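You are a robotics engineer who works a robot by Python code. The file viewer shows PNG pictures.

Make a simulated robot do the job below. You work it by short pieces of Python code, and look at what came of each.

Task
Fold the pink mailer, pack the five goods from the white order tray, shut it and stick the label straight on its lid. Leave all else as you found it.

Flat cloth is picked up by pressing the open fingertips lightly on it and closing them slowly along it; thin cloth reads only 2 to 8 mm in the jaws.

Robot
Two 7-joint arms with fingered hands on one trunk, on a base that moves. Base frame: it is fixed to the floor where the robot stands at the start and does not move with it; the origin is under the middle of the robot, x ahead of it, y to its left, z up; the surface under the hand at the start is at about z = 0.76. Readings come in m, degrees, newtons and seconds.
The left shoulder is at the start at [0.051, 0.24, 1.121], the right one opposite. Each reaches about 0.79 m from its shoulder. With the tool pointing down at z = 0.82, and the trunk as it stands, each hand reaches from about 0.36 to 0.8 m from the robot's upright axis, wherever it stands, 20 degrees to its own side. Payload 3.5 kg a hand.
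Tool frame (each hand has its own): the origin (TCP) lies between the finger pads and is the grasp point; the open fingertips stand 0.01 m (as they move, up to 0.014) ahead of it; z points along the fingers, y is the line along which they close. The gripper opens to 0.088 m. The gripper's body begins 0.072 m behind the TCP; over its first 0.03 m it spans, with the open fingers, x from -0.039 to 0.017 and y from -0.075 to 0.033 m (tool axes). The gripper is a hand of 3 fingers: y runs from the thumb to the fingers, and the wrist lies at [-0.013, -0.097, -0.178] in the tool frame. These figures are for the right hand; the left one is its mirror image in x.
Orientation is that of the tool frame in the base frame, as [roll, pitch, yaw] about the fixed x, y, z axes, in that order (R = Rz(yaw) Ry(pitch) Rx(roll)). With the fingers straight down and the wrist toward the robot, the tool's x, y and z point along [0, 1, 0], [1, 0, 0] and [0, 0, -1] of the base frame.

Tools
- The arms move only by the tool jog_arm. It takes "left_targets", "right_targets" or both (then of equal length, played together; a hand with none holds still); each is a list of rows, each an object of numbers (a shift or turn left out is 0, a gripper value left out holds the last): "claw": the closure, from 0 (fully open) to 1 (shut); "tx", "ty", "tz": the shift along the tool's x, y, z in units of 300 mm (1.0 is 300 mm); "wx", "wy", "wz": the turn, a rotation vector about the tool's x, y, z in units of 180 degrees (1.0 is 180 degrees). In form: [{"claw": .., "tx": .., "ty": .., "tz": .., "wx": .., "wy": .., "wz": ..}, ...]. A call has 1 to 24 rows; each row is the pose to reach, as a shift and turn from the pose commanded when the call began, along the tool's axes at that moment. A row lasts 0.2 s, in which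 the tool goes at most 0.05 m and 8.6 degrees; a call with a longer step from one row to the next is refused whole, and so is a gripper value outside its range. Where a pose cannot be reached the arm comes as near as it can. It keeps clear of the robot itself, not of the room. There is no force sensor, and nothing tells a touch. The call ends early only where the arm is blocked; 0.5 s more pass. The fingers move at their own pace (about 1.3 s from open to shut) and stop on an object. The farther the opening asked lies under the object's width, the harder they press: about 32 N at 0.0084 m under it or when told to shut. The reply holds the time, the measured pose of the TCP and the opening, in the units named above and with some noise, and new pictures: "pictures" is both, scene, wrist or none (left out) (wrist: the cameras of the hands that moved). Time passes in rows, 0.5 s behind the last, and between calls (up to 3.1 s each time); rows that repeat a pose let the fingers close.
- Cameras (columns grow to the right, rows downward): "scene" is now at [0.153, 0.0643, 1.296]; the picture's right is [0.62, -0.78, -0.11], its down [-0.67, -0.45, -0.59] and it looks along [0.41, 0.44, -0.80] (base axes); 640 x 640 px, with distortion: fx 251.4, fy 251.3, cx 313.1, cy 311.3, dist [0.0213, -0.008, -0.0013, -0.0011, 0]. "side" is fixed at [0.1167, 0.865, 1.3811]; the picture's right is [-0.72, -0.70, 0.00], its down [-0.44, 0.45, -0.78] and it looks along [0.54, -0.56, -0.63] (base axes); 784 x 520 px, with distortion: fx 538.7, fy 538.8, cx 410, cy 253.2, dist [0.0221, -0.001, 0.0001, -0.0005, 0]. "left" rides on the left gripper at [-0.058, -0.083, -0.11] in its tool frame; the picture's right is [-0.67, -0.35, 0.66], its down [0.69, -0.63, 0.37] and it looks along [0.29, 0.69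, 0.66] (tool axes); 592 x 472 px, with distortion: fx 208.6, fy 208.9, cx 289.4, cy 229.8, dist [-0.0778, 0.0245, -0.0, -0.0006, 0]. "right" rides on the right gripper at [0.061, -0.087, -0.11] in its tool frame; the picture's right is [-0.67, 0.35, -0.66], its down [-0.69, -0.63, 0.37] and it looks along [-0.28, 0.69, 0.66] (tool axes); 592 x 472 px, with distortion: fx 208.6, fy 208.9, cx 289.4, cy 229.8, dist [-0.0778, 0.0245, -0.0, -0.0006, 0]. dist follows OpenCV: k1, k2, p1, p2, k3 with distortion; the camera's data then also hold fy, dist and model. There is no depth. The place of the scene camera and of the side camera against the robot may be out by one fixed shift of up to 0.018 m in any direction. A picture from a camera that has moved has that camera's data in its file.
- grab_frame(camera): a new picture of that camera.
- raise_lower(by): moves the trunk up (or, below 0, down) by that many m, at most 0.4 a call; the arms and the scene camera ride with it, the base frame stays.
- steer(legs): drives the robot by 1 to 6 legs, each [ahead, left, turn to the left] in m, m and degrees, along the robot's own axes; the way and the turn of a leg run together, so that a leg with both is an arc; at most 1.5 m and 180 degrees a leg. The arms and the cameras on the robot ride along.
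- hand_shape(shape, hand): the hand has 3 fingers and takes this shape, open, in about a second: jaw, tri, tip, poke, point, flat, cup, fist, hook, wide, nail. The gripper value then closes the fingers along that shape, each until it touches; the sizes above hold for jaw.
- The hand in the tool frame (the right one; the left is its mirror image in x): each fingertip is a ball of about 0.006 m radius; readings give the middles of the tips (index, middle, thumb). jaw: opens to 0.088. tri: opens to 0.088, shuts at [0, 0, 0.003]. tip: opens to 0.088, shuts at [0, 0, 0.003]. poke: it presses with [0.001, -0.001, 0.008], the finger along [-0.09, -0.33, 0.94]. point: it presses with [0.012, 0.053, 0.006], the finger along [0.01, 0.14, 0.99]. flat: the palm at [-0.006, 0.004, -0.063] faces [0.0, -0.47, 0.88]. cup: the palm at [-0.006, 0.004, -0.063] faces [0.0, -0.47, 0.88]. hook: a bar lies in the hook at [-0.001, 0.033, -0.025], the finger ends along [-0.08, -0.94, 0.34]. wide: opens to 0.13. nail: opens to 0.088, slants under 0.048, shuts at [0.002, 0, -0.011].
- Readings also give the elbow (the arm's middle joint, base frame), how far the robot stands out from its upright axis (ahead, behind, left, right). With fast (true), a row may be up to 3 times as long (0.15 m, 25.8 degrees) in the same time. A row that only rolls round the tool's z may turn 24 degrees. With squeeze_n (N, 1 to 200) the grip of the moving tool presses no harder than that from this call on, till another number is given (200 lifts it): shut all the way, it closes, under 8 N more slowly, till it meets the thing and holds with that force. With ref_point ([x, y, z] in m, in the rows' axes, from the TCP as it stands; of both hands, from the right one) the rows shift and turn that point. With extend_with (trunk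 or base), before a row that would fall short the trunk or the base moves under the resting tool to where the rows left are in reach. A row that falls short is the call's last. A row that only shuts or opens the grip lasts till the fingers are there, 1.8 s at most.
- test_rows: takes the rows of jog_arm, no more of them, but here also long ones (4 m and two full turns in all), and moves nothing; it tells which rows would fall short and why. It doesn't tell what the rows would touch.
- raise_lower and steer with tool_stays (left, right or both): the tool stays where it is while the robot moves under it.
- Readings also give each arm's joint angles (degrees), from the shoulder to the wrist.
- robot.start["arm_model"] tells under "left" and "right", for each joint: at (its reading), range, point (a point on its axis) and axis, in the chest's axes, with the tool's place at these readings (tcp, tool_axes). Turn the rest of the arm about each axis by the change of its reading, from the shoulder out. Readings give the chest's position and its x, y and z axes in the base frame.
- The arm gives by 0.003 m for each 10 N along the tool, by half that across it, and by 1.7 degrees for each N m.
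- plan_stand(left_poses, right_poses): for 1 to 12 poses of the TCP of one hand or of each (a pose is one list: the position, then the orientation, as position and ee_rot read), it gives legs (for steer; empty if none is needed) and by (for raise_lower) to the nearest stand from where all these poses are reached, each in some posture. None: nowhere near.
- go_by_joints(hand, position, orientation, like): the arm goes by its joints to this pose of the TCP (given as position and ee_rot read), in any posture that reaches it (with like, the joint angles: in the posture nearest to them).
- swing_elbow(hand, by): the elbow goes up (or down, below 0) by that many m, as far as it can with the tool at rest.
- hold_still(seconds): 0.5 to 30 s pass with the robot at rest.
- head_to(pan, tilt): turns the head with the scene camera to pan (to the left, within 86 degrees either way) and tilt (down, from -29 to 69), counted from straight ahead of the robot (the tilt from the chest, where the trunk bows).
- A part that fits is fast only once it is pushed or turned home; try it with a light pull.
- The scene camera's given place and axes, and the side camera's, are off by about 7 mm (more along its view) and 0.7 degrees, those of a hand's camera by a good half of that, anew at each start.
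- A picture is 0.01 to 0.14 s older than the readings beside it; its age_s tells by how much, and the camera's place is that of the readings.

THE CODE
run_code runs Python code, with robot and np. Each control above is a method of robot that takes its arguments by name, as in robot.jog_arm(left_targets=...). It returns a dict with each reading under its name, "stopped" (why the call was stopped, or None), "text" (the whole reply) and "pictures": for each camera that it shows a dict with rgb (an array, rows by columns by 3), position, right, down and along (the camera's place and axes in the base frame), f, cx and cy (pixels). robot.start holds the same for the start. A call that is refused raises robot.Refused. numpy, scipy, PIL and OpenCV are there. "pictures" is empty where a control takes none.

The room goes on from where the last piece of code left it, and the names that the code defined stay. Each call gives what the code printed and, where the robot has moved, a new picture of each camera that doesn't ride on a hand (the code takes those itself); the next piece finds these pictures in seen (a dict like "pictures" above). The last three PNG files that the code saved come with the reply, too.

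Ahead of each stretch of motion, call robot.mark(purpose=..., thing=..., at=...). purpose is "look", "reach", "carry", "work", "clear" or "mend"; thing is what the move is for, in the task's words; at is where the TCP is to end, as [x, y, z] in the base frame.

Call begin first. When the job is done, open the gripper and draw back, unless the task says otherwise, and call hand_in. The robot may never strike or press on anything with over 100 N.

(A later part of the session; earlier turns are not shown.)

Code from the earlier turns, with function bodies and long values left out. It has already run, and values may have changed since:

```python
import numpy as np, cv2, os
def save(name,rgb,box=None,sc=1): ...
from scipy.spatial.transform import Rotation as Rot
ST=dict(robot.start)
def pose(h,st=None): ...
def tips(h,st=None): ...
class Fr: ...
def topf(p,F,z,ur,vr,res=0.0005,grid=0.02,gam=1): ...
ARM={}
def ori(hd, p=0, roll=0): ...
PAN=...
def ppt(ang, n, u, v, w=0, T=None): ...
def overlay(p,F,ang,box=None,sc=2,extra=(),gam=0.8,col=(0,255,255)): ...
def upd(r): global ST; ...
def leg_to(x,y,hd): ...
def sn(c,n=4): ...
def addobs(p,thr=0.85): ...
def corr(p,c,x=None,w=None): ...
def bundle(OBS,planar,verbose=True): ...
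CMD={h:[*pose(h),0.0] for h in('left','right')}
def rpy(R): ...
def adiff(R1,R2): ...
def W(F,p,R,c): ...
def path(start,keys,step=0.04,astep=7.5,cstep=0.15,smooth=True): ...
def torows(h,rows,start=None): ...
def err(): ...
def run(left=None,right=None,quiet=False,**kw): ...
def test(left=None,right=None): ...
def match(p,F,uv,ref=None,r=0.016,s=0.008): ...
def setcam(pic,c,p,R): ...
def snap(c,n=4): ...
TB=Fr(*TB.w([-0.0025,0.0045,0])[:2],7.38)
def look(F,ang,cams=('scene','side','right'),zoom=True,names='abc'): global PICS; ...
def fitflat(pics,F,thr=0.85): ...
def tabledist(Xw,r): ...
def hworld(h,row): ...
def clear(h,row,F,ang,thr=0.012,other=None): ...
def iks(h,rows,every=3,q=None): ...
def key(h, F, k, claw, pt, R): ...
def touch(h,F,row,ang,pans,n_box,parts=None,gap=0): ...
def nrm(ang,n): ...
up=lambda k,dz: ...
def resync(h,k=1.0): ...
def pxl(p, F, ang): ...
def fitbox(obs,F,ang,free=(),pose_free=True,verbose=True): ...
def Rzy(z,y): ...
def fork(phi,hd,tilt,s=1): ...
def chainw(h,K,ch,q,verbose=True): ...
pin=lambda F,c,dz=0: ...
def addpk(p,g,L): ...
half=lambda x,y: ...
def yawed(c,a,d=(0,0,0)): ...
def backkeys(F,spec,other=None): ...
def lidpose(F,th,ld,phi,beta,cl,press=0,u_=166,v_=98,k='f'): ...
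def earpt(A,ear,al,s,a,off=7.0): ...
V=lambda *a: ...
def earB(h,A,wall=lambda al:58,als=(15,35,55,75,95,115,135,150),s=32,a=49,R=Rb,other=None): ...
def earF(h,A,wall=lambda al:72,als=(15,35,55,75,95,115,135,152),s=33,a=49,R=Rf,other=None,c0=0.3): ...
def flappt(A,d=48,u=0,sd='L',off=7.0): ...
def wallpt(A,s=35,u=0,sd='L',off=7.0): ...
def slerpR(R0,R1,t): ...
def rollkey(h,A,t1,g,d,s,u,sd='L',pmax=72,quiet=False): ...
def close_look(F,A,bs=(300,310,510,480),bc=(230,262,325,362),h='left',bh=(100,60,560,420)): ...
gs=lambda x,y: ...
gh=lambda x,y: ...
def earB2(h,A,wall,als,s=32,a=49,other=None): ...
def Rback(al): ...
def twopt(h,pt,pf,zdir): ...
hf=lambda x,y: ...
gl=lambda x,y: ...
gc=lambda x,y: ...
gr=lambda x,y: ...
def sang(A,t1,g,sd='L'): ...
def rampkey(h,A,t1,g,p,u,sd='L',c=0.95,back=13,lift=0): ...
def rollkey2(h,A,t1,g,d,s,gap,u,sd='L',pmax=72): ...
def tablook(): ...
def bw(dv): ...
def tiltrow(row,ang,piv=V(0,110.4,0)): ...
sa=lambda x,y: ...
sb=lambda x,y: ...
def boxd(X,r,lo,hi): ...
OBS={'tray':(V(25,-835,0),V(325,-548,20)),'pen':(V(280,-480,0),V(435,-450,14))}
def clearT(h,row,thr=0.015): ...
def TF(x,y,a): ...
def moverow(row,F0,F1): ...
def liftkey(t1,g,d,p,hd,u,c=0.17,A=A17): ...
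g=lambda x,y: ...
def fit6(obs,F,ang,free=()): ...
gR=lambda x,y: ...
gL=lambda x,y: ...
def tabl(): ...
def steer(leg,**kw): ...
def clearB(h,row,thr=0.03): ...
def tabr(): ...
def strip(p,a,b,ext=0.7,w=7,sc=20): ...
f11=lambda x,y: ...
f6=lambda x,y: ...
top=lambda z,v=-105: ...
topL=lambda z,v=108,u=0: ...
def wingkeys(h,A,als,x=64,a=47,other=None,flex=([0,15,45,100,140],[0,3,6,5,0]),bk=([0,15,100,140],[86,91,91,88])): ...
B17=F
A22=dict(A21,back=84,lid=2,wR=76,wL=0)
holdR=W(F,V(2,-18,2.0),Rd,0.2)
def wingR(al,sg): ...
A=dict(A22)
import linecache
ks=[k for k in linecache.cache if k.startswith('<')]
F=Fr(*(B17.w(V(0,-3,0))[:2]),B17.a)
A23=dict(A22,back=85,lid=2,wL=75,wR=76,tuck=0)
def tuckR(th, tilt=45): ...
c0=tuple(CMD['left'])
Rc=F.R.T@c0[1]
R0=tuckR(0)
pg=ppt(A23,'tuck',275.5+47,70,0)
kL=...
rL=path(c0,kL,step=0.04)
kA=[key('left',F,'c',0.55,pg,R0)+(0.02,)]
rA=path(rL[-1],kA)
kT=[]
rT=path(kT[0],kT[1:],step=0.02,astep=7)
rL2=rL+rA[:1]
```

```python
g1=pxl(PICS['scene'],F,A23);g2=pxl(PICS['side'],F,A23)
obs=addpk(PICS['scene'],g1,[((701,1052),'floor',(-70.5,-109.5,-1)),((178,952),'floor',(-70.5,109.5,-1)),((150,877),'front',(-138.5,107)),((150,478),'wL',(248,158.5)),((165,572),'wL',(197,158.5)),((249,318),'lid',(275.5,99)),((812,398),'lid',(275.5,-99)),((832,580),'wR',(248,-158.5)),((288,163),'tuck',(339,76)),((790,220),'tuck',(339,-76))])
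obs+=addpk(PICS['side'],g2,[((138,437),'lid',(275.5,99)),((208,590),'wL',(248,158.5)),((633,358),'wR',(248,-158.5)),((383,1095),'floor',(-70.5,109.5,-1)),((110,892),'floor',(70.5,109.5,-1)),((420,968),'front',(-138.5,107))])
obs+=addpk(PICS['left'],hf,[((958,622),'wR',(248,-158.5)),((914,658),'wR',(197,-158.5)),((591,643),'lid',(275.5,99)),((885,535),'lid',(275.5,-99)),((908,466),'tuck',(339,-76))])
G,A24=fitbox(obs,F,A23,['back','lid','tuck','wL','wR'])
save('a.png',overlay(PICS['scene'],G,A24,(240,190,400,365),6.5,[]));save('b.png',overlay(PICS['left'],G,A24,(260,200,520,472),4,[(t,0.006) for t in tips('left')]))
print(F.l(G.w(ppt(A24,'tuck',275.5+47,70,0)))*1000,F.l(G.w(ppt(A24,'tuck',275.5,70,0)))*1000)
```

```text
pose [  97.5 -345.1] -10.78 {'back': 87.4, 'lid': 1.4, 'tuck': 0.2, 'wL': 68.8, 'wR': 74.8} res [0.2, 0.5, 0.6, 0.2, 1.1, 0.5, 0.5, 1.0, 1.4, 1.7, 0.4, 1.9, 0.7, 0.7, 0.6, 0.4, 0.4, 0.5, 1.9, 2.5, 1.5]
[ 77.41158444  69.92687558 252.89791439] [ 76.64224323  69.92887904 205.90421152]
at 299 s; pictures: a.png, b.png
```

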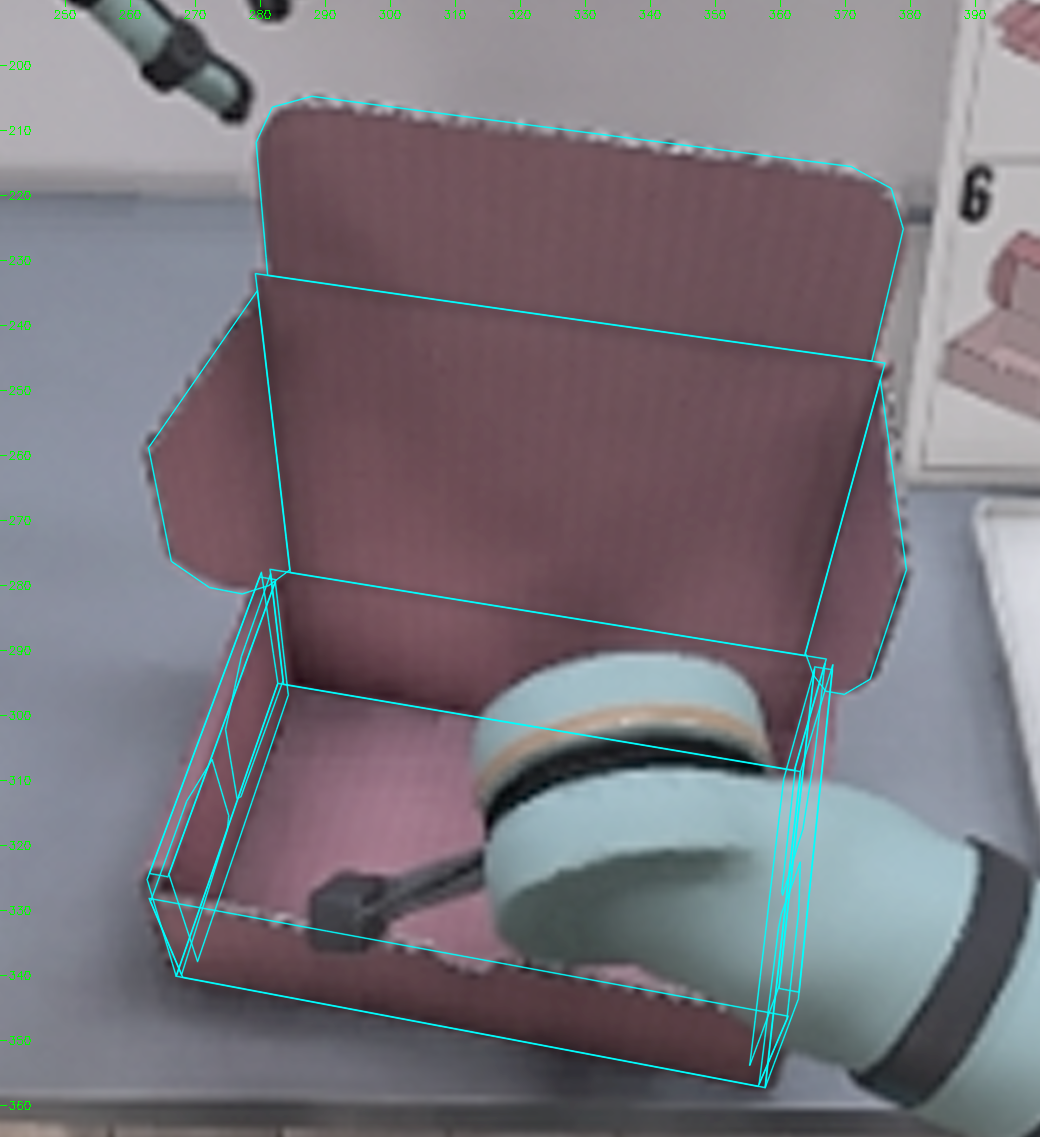

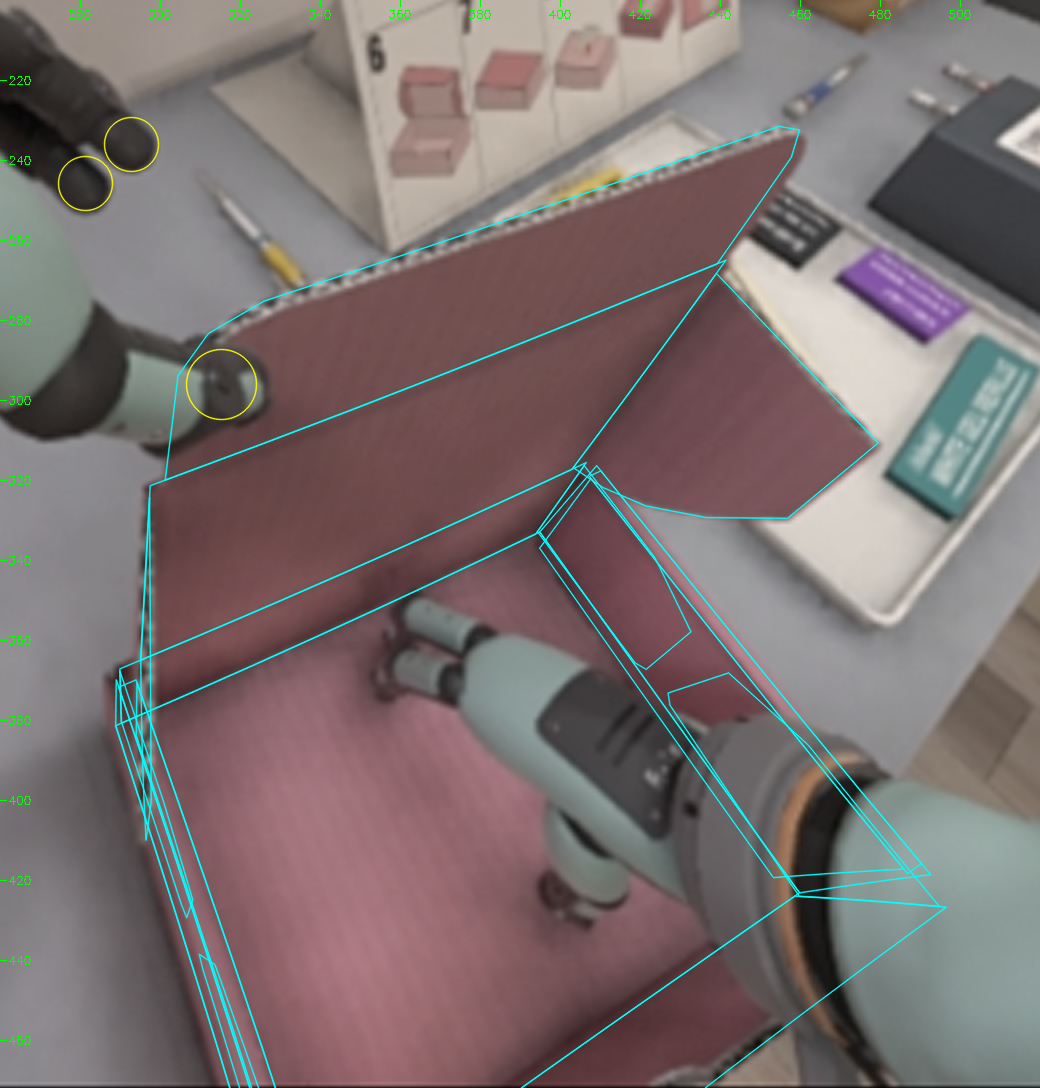

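```python
F=G;B19=F
def tuckkey(ta,th,c=1.0,A=None):
    a2=dict(A or A24,tuck=ta);return key('left',F,'c',c,ppt(a2,'tuck',275.5+46.5-min(1.5,ta/20),70,0),tuckR(th))
c0=tuple(CMD['left'])
rA=path(c0,[tuckkey(0,0,0.62)+(0.016,)])+[tuckkey(0,0,1.0)]
for r in rA: print(np.round(F.l(r[0])*1000),round(r[2],2),clear('left',r,F,A24,0.012,other=holdR))
kT=[tuckkey(*a) for a in[(8,14),(30,36),(52,53)]]
rT=path(rA[-1],kT,step=0.02,astep=7)
kT2=[tuckkey(*a) for a in[(80,72),(105,87)]];rT2=path(rT[-1],kT2,step=0.02,astep=7)
print(clear('left',rT2[-1],F,dict(A24,tuck=105),0.025,other=holdR))
t=test(left=rA+rT+rT2)
if 'every row' in t['text']:
    ok=run(left=rA,squeeze_n=10)
    print(np.round(F.l(tips('left'))*1000,1))
    if ok and ST['left_gripper_width']<0.006:
        robot.mark(purpose='work',thing='fold the tuck flap of the mailer lid',at=rT2[-1][0].tolist())
        ok=run(left=rT)
        print(np.round(F.l(tips('left'))*1000,1))
    look(F,dict(A24,tuck=52),['scene','side','left'])
```

```text
[ 83.  88. 272.] 0.53 
[ 80.  80. 264.] 0.57 
[ 78.  71. 255.] 0.62 
[ 78.  71. 255.] 1.0 idx/tuck -0, mid/tuck -0, thb/tuck -1
idx/tuck 0, mid/tuck -2, thb/tuck -1, thb/wL 15, cam/other 11
every row is in reach
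left fingertips at the last pose, as now bent (base frame): [[0.496, 0.328, 0.987], [0.506, 0.338, 0.986], [0.496, 0.332, 0.928]]
t 302.0 rows 4
left meas-cmd mm [ 0.3 -1.5  1.5] deg [ 0.1 -0.3 -0.1] w 0.0004 q [126, 52, -126, 94, 19, 8, 155]
right meas-cmd mm [ 0.8 -0.1  9.1] deg [-0.  -0.5 -0.1] w 0.0679 q [48, 24, -50, 102, 44, -105, 96]
[[ 81.4  64.  257.1]
 [ 83.4  74.7 248.4]
 [ 70.8  67.9 255.5]]
t 304.1 rows 8
left meas-cmd mm [-0.6 -0.1  7.1] deg [ 0.1 -0.   0.4] w 0.0002 q [55, 56, -55, 112, -44, -22, 147]
right meas-cmd mm [-0.3  1.9  9.9] deg [-0.  -0.5 -0.2] w 0.0678 q [48, 24, -50, 102, 44, -105, 96]
[[ 39.7  63.1 248. ]
 [ 47.5  76.1 242.3]
 [ 35.3  68.7 238.5]]
at 304 s; pictures: scene, side, a.png, b.png, c.png
```

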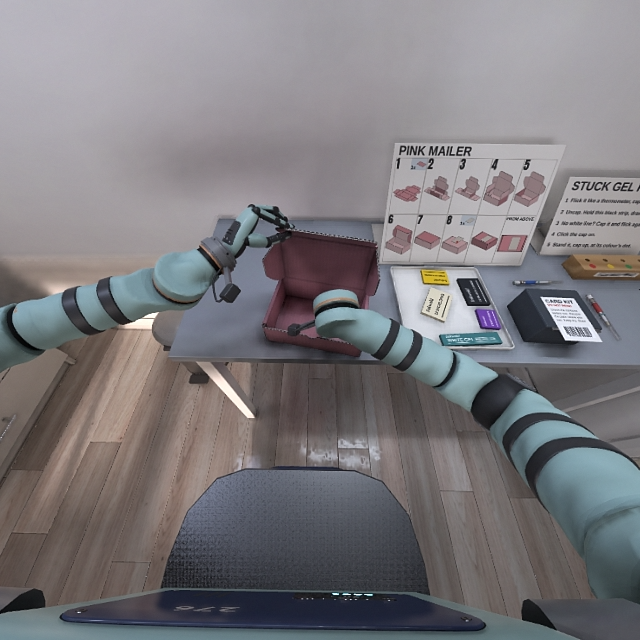

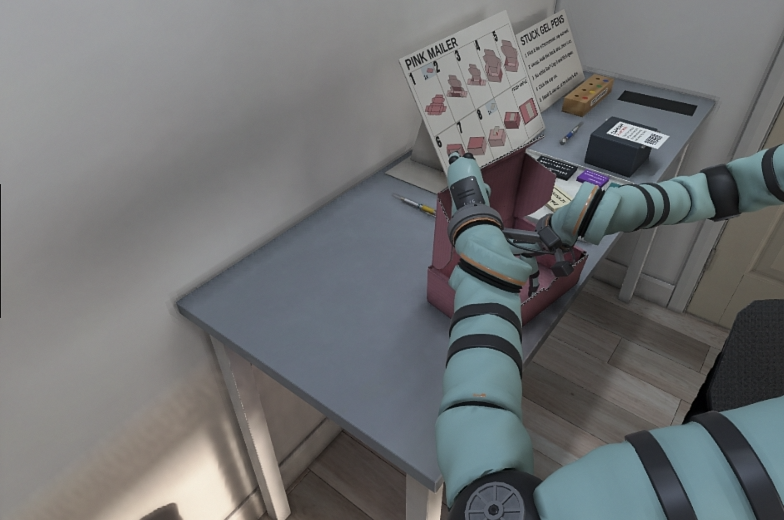

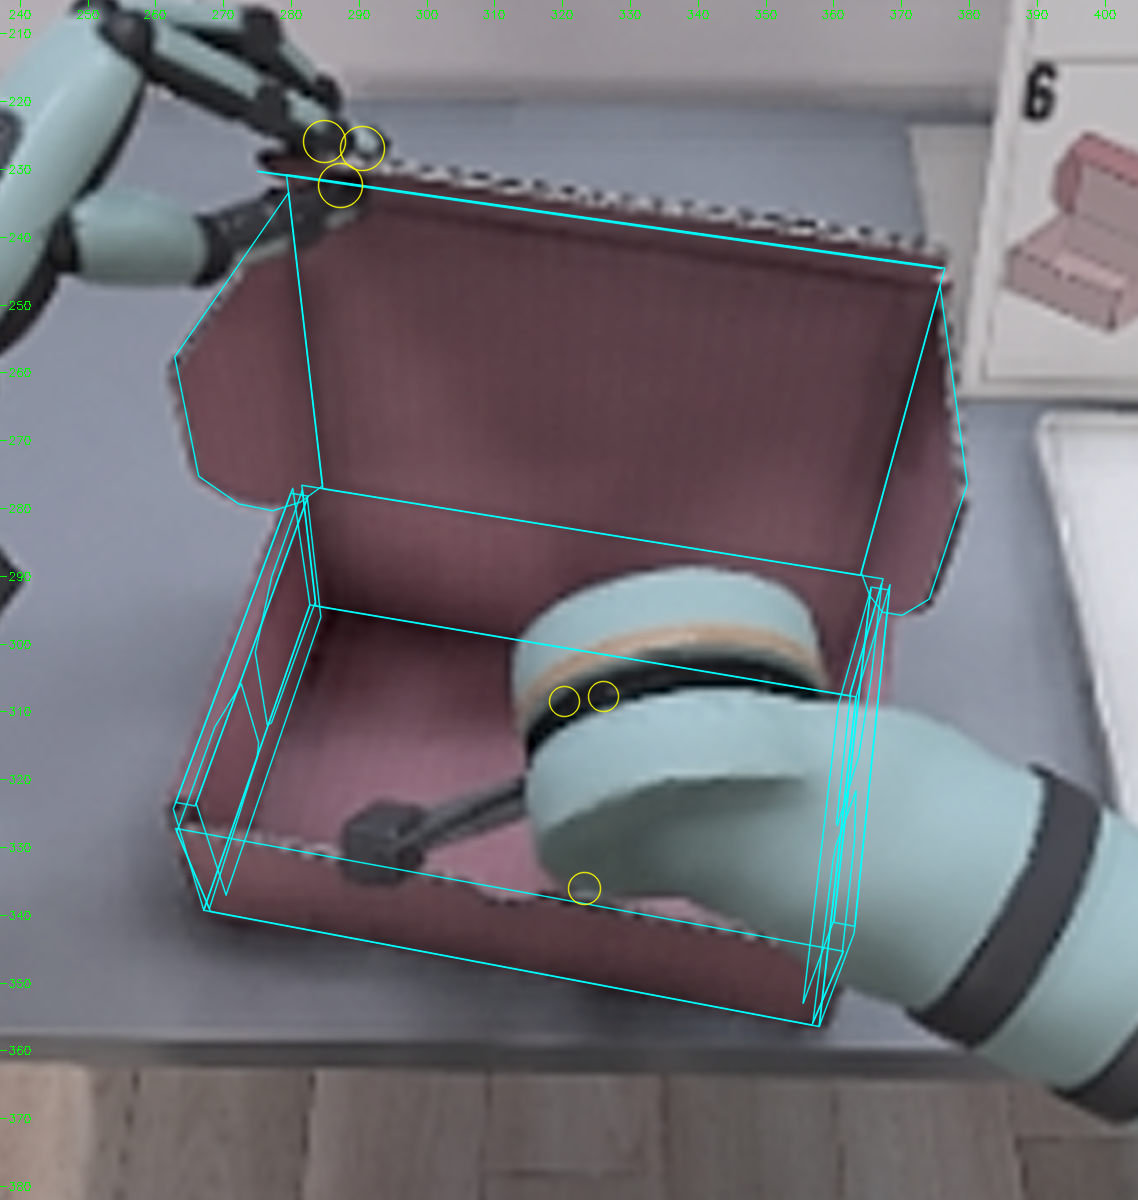

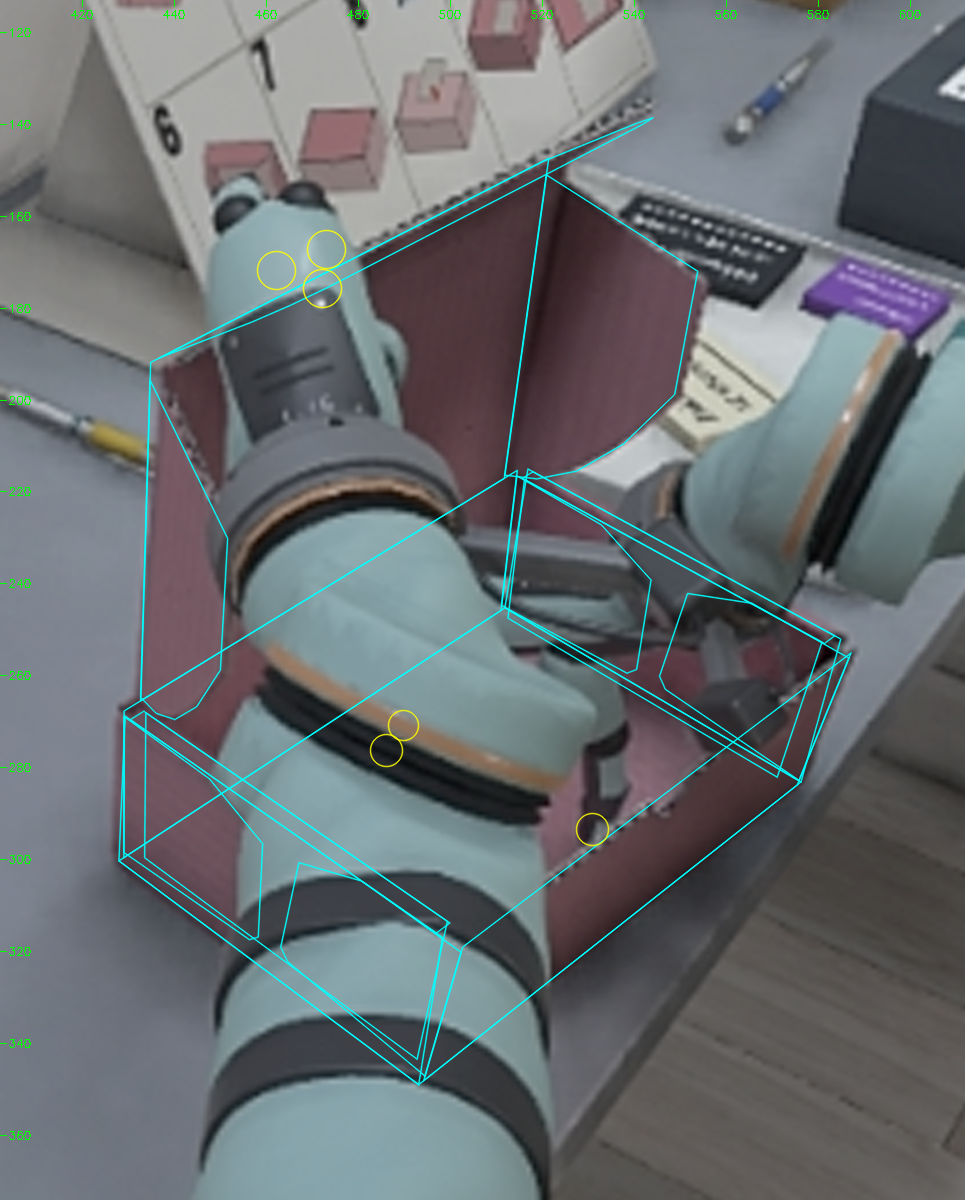

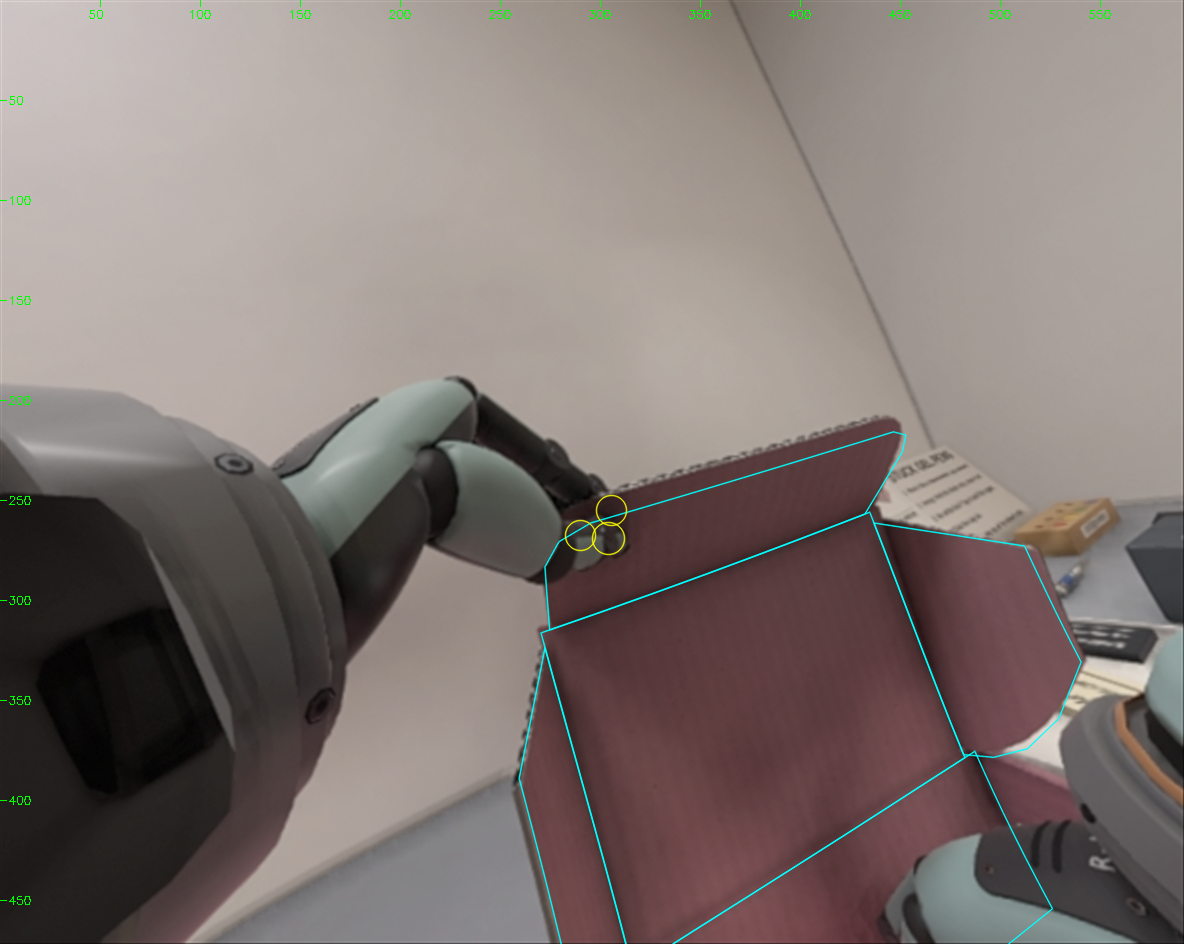

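```python
r=robot.grab_frame(camera='left');print(r['text'][:1500]);upd(r);err()
g1=pxl(PICS['scene'],F,dict(A24,tuck=52))
obs=addpk(PICS['left'],hf,[((1037,548),'wR',(248,-158.5)),((1083,665),'wR',(197,-158.5)),((539,629),'lid',(275.5,99)),((877,508),'lid',(275.5,-99)),((872,418),'tuck',(339,-76)),((514,788),'wL',(248,158.5))])
G,A25=fitbox(obs,F,dict(A24,tuck=45),['lid','tuck'],pose_free=False)
```

```text
taken
left meas-cmd mm [-0.6 -0.1  7.1] deg [ 0.1 -0.   0.4] w 0.0002 q [55, 56, -55, 112, -44, -22, 147]
right meas-cmd mm [-0.3  1.9  9.9] deg [-0.  -0.5 -0.2] w 0.0678 q [48, 24, -50, 102, 44, -105, 96]
pose [  97.5 -345.1] -10.78 {'lid': 2.8, 'tuck': 37.7} res [2.0, 2.2, 2.4, 1.6, 1.0, 3.3]
at 304 s; pictures: none, as the robot has not moved
```

```python
p=r['pictures']['left'];print({k:v for k,v in p.items() if k!='rgb'})
pc,Rc_,_=CMD['left'];cam=np.array([-0.058,-0.083,-0.11])
print('cam meas - cmd',(np.array(p['position'])-(pc+Rc_@cam))*1000)
pm,Rm=pose('left');print('cam meas - last reading',(np.array(p['position'])-(pm+Rm@cam))*1000)
print({k:v for k,v in ST.items() if 'chest' in k or 'trunk' in k or 'elbow' in k})
print(robot.start['chest position'])
```

```text
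{'position': array([0.3591, 0.3785, 1.0073]), 'right': array([-0.2679, -0.9239, -0.2735]), 'down': array([ 0.2287,  0.2147, -0.9495]), 'along': array([ 0.9359, -0.3169,  0.1538]), 'f': 208.6, 'cx': 289.4, 'cy': 229.8, 'fy': 208.9, 'dist': array([-0.0778,  0.0245, -0.    , -0.0006,  0.    ]), 'model': 'radial', 'age_s': 0.036}
cam meas - cmd [-3.02376783 -2.17606965  5.18007007]
cam meas - last reading [-2.10389004 -1.1122478  -1.91966448]
{'left_elbow': [0.174, 0.6976, 1.0092], 'right_elbow': [0.2712, -0.0426, 0.9048], 'trunk travel left (down, up)': [-0.2, 0.255], 'chest position': [-0.0226, 0.2316, 1.1205], 'chest axes': [[0.9768, 0.1274, -0.1719], [-0.1294, 0.9916, -0.0008], [0.1704, 0.0231, 0.9851]]}
[0.0235, 0.0016, 1.1217]
at 304 s; pictures: none, as the robot has not moved
```

```python
kT2=[tuckkey(*a) for a in[(80,72),(106,87)]];rT2=path(tuple(CMD['left']),kT2,step=0.016,astep=6)
ok=run(left=rT2)
print(np.round(F.l(tips('left'))*1000,1),np.round(F.l(tips('right'))*1000,1))
look(F,dict(A24,tuck=100),['scene','side','left'])
```

```text
t 305.7 rows 6
Traceback (most recent call last):
  File "code153", line 2, in <module>
    ok=run(left=rT2)
  File "code16", line 41, in run
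    if not quiet: print('t',ST['t'],'rows',n);err()
                                              ~~~^^
  File "code16", line 30, in err
    p,R=pose(h);print(h,'meas-cmd mm',((p-CMD[h][0])*1000).round(1),'deg',np.degrees(Rot.from_matrix(R@CMD[h][1].T).as_rotvec()).round(1),'w',ST[h+'_gripper_width'],'q',np.round(ST[h+'_joint angles']).astype(int).tolist())
        ~~~~^^^
  File "code6", line 8, in pose
    return np.array(st[h+'_position'],float),Rm(st[h+'_ee_rot'])
                                             ~~^^^^^^^^^^^^^^^^^
TypeError: 'numpy.ndarray' object is not callable
at 306 s; pictures: scene, side
```

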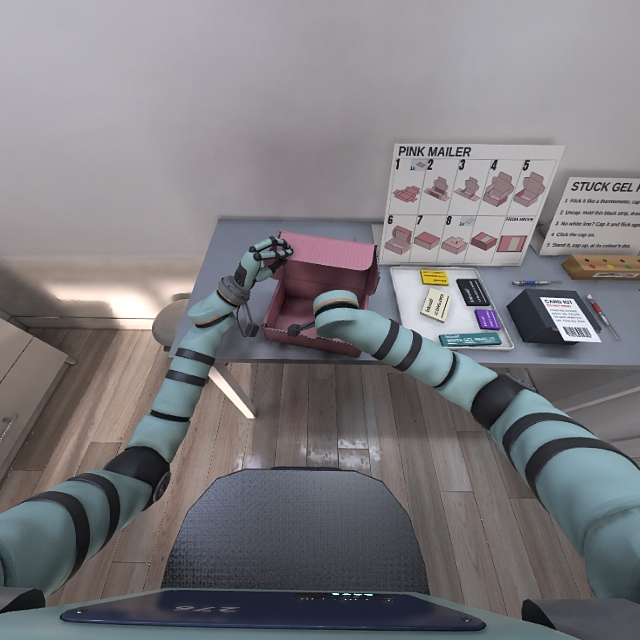

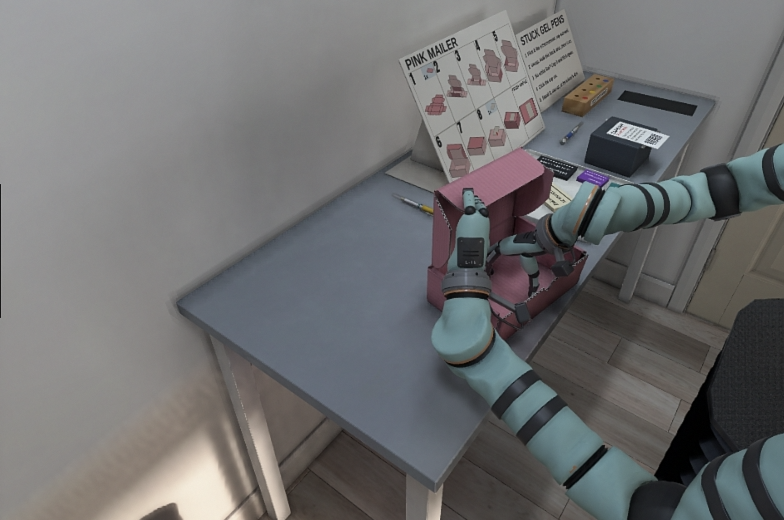

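```python
import re
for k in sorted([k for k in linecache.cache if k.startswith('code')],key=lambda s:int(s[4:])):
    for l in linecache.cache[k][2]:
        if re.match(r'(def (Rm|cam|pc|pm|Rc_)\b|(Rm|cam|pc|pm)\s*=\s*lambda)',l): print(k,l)
def Rm(e): return Rot.from_euler('xyz',e,degrees=True).as_matrix()
err()
print(np.round(F.l(tips('left'))*1000,1),np.round(F.l(tips('right'))*1000,1))
look(F,dict(A24,tuck=100),['scene','side','left'])
```

```text
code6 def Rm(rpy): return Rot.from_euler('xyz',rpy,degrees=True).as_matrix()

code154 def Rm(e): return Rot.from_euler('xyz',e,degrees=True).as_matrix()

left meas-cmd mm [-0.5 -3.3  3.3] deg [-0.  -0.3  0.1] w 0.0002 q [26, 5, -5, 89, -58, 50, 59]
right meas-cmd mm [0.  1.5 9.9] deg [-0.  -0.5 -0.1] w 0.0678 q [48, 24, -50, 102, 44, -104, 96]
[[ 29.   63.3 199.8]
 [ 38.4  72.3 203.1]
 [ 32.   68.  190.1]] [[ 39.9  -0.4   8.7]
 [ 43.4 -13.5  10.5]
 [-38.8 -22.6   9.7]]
at 306 s; pictures: a.png, b.png, c.png
```

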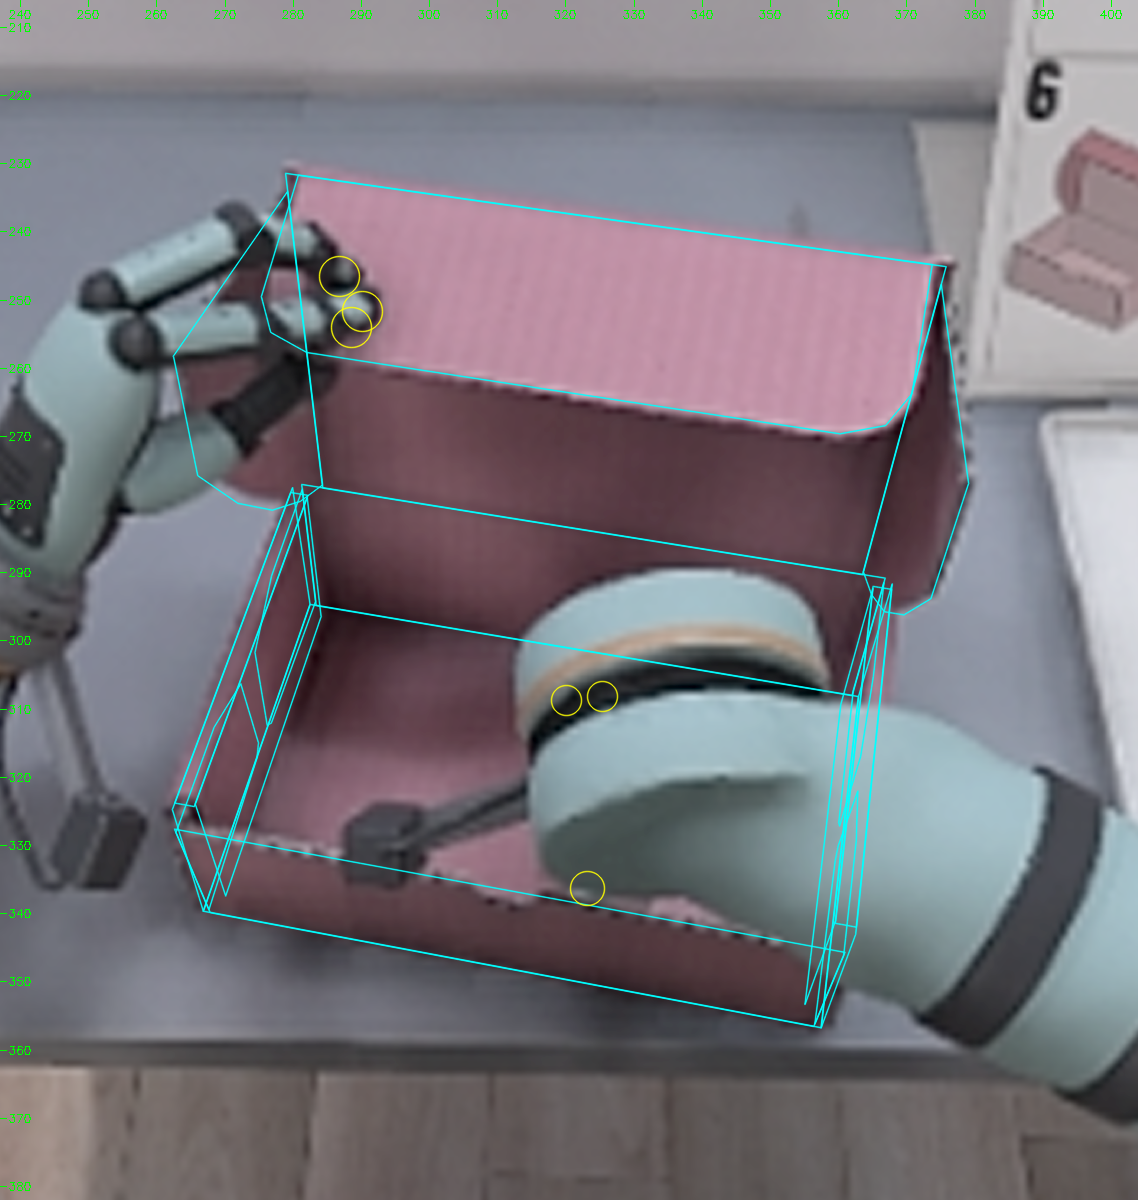

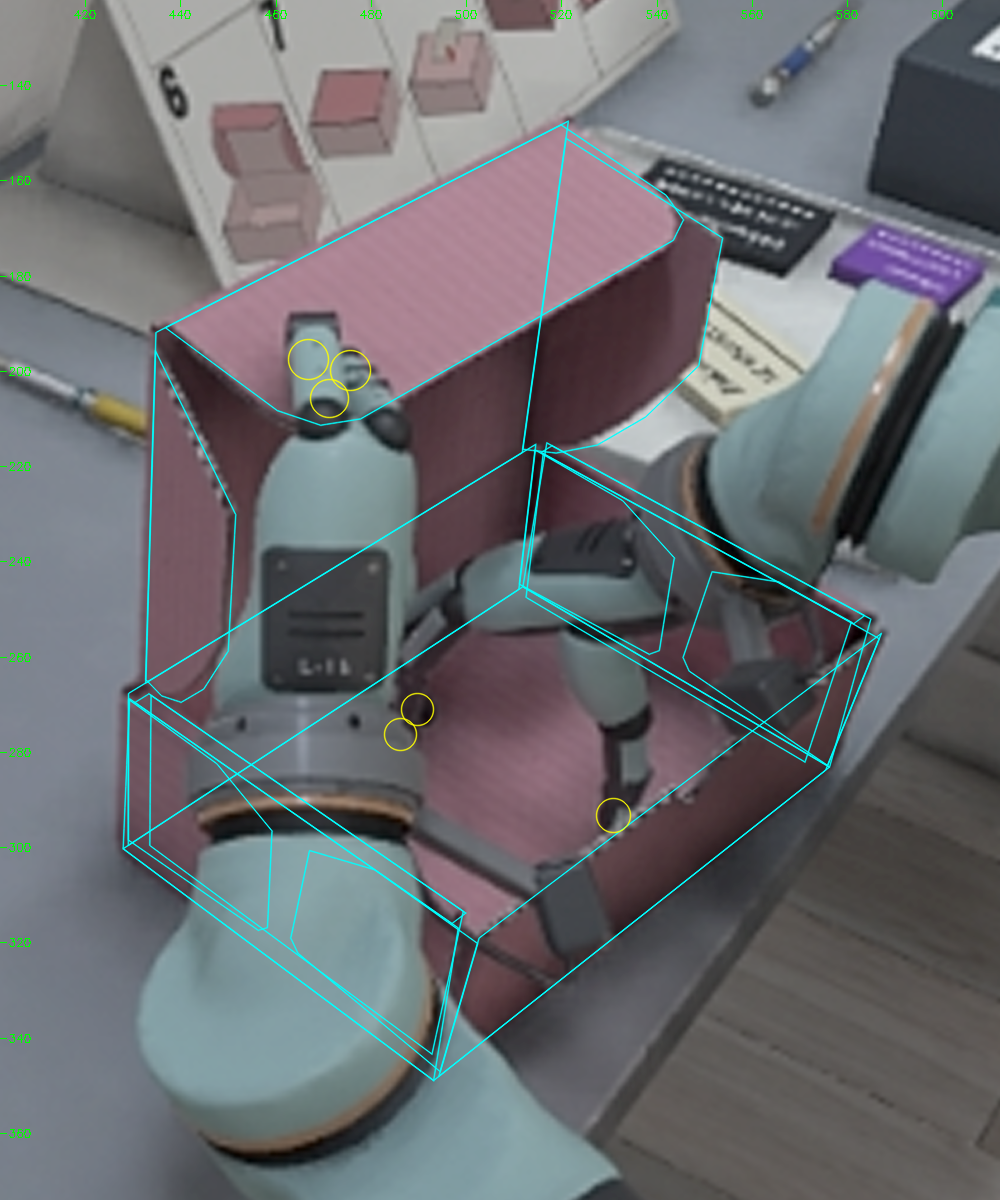

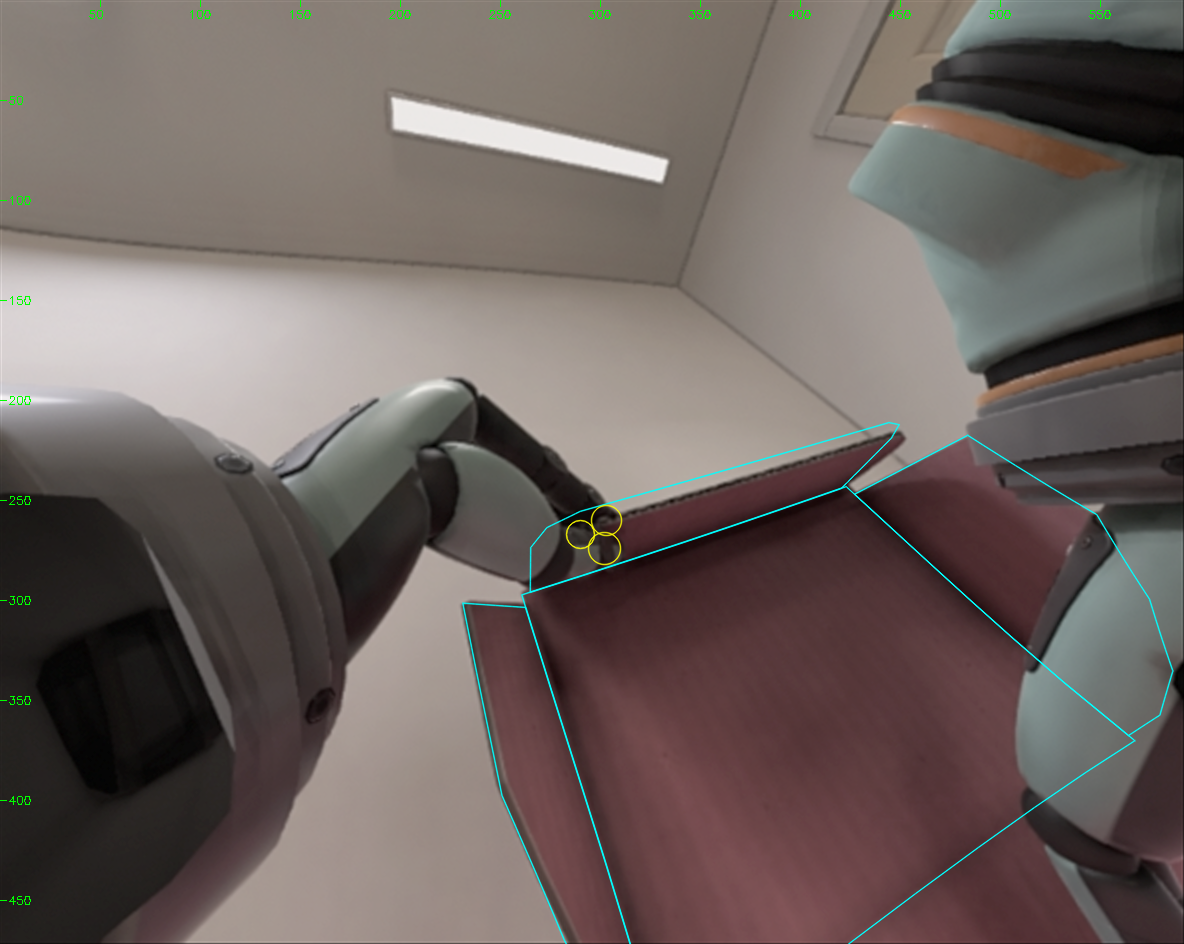

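```python
ps=sn('scene',8);pd=sn('side',8)
save('a.png',overlay(ps,F,None,(380,255,525,360),8,[]))
save('b.png',overlay(pd,F,None,(510,135,690,225),6.5,[]))
save('c.png',topf(ps,TB,0.012,(0.0,0.33),(-0.86,-0.53),0.0003,0.02))
print(TB.o,OBS)
```

```text
[0.31994688 0.59614469 0.7605    ] {'tray': (array([ 0.025, -0.835,  0.   ]), array([ 0.325, -0.548,  0.02 ])), 'pen': (array([ 0.28, -0.48,  0.  ]), array([ 0.435, -0.45 ,  0.014]))}
at 306 s; pictures: a.png, b.png, c.png
```

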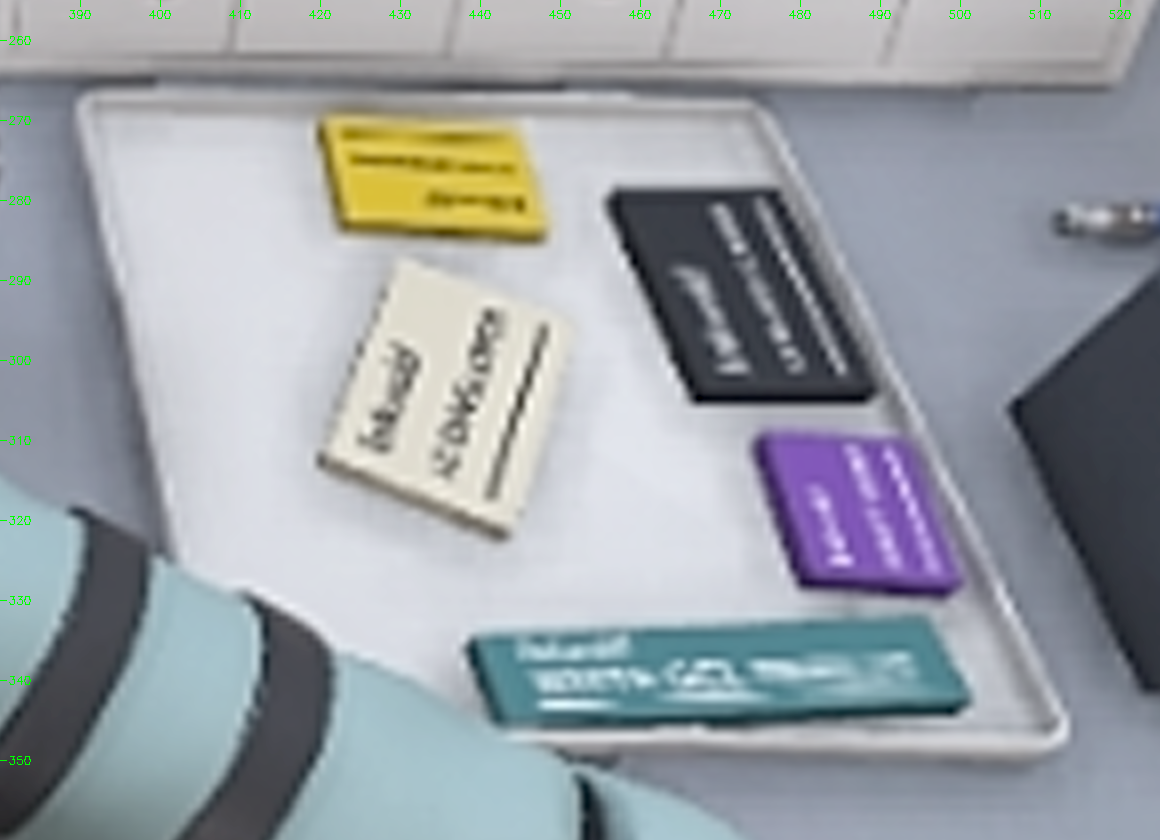

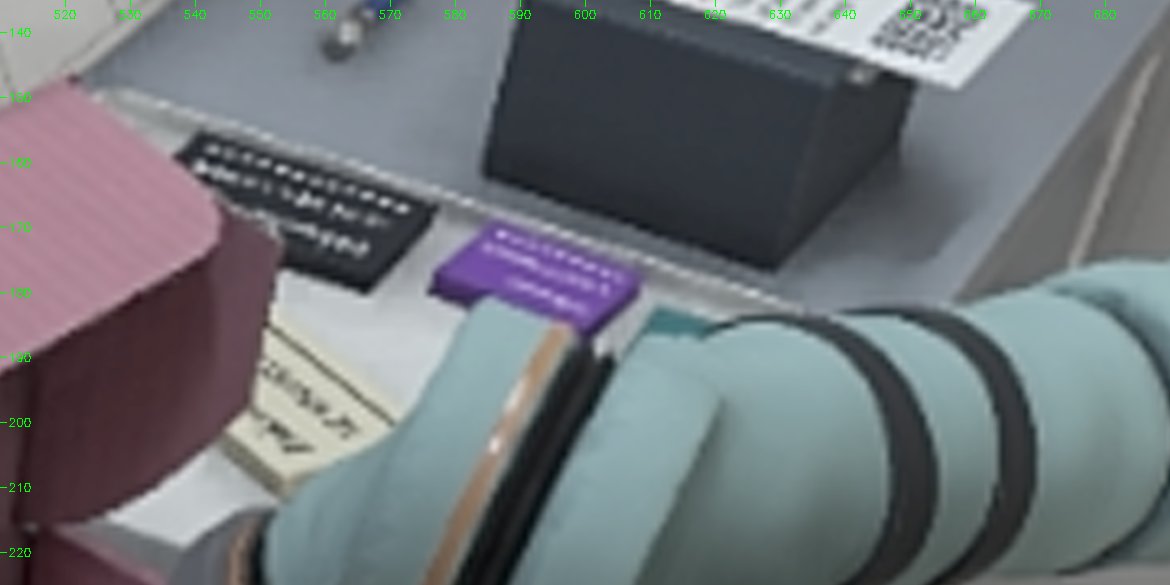

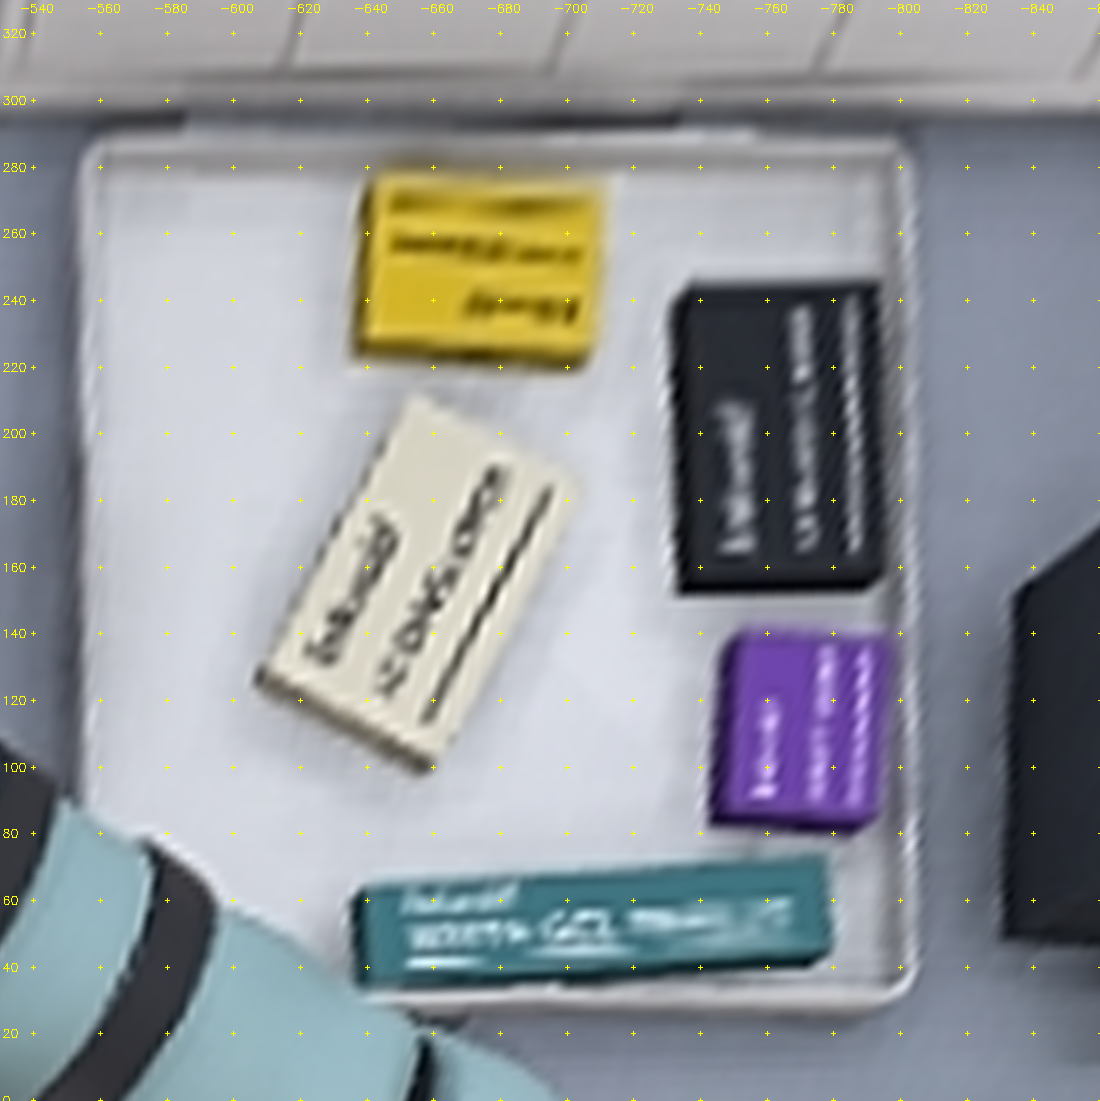

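```python
A25=dict(A24,tuck=50);A103=dict(A24,tuck=103)
cl=tuple(CMD['left']);Rl=F.R.T@cl[1];pl=F.l(cl[0])
kL=[(cl[0]+[0,0,0.003],cl[1],0.72),W(F,pl-Rl[:,2]*0.045+V(0,0,8),Rl,0.6)+(0.03,),W(F,V(-50,200,200),tuckR(50),0.4),W(F,V(-75,300,170),tuckR(5),0.2)]
rL=path(cl,kL,step=0.045,astep=8.3,cstep=0.15)
cr=tuple(CMD['right']);Rd=ori(12,0)
pre=W(TB,V(85,-552,120),ori(60,0),0.2)
kR=[up(cr,0.03)+(0.03,),W(F,V(-20,-30,85),Rd,0.35),W(F,V(-48,-100,116),ori(18,0),0.5),W(F,V(-50,-165,122),ori(40,0),0.4),pre]
rR=[cr]*4+path(cr,kR,step=0.04,astep=8.3)
for i in range(max(len(rL),len(rR))):
    r_=rR[min(i,len(rR)-1)];l_=rL[min(i,len(rL)-1)]
    print(i,np.round(F.l(r_[0])*1000),clear('right',r_,F,A25,0.012,other=l_) if i>3 else '','|',np.round(F.l(l_[0])*1000),round(l_[2],2),clear('left',l_,F,A25,0.012) if i>2 else '')
q=iks('right',rR,3)
t=test(left=rL,right=rR)
S1=TB.w(V(-365,-420,0));print(S1,leg_to(S1[0],S1[1],TB.a),TB.l(np.r_[ST['robot x, y, heading'][:2],0]))
```

```text
0 [  2. -15.   2.]  | [ 30.  71. 196.] 0.84 
1 [  2. -15.   2.]  | [ 30.  71. 198.] 0.72 
2 [  2. -15.   2.]  | [ 11.  89. 203.] 0.64 
3 [  2. -15.   2.]  | [ -8. 112. 205.] 0.58 
4 [  2. -15.  32.]  | [-20. 133. 204.] 0.53 
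5 [-11. -23.  70.]  | [-31. 154. 203.] 0.49 
6 [-28. -42.  95.]  | [-41. 175. 202.] 0.45 
7 [-44. -80. 111.]  | [-48. 195. 200.] 0.41 
8 [ -49. -112.  118.]  | [-54. 214. 198.] 0.37 
9 [ -50. -139.  121.]  | [-60. 232. 195.] 0.34 
10 [ -50. -161.  122.]  | [-65. 250. 190.] 0.3 
11 [ -46. -177.  122.]  | [-70. 267. 184.] 0.26 
12 [ -29. -190.  122.]  | [-73. 284. 177.] 0.23 
13 [  -4. -200.  121.]  | [-75. 300. 170.] 0.2 
14 [  26. -206.  120.]  | [-75. 300. 170.] 0.2 
  ik 0 0.0 [48, 24, -51, 100, 43, -102, 95]
  ik 3 0.0 [48, 24, -51, 100, 43, -102, 95]
  ik 6 0.0 [47, 25, -41, 118, 61, -129, 103]
  ik 9 0.1 [36, 44, -26, 134, 73, -115, 78]
  ik 12 0.1 [29, 52, -13, 126, 89, -95, 33]
  ik 14 0.1 [36, 51, -13, 107, 104, -96, 5]
every row is in reach
left fingertips at the last pose, as now bent (base frame): [[0.405, 0.564, 0.933], [0.41, 0.573, 0.924], [0.396, 0.569, 0.929]]
right fingertips at the last pose, as now bent (base frame): [[0.486, 0.098, 0.877], [0.499, 0.093, 0.878], [0.459, 0.02, 0.878]]
[0.01191928 0.1327399  0.7605    ] [0.04406043711004392, -0.10076332184961798, -0.21999999999999975] [-0.40925378 -0.31932152 -0.7605    ]
at 306 s; pictures: scene, side
```

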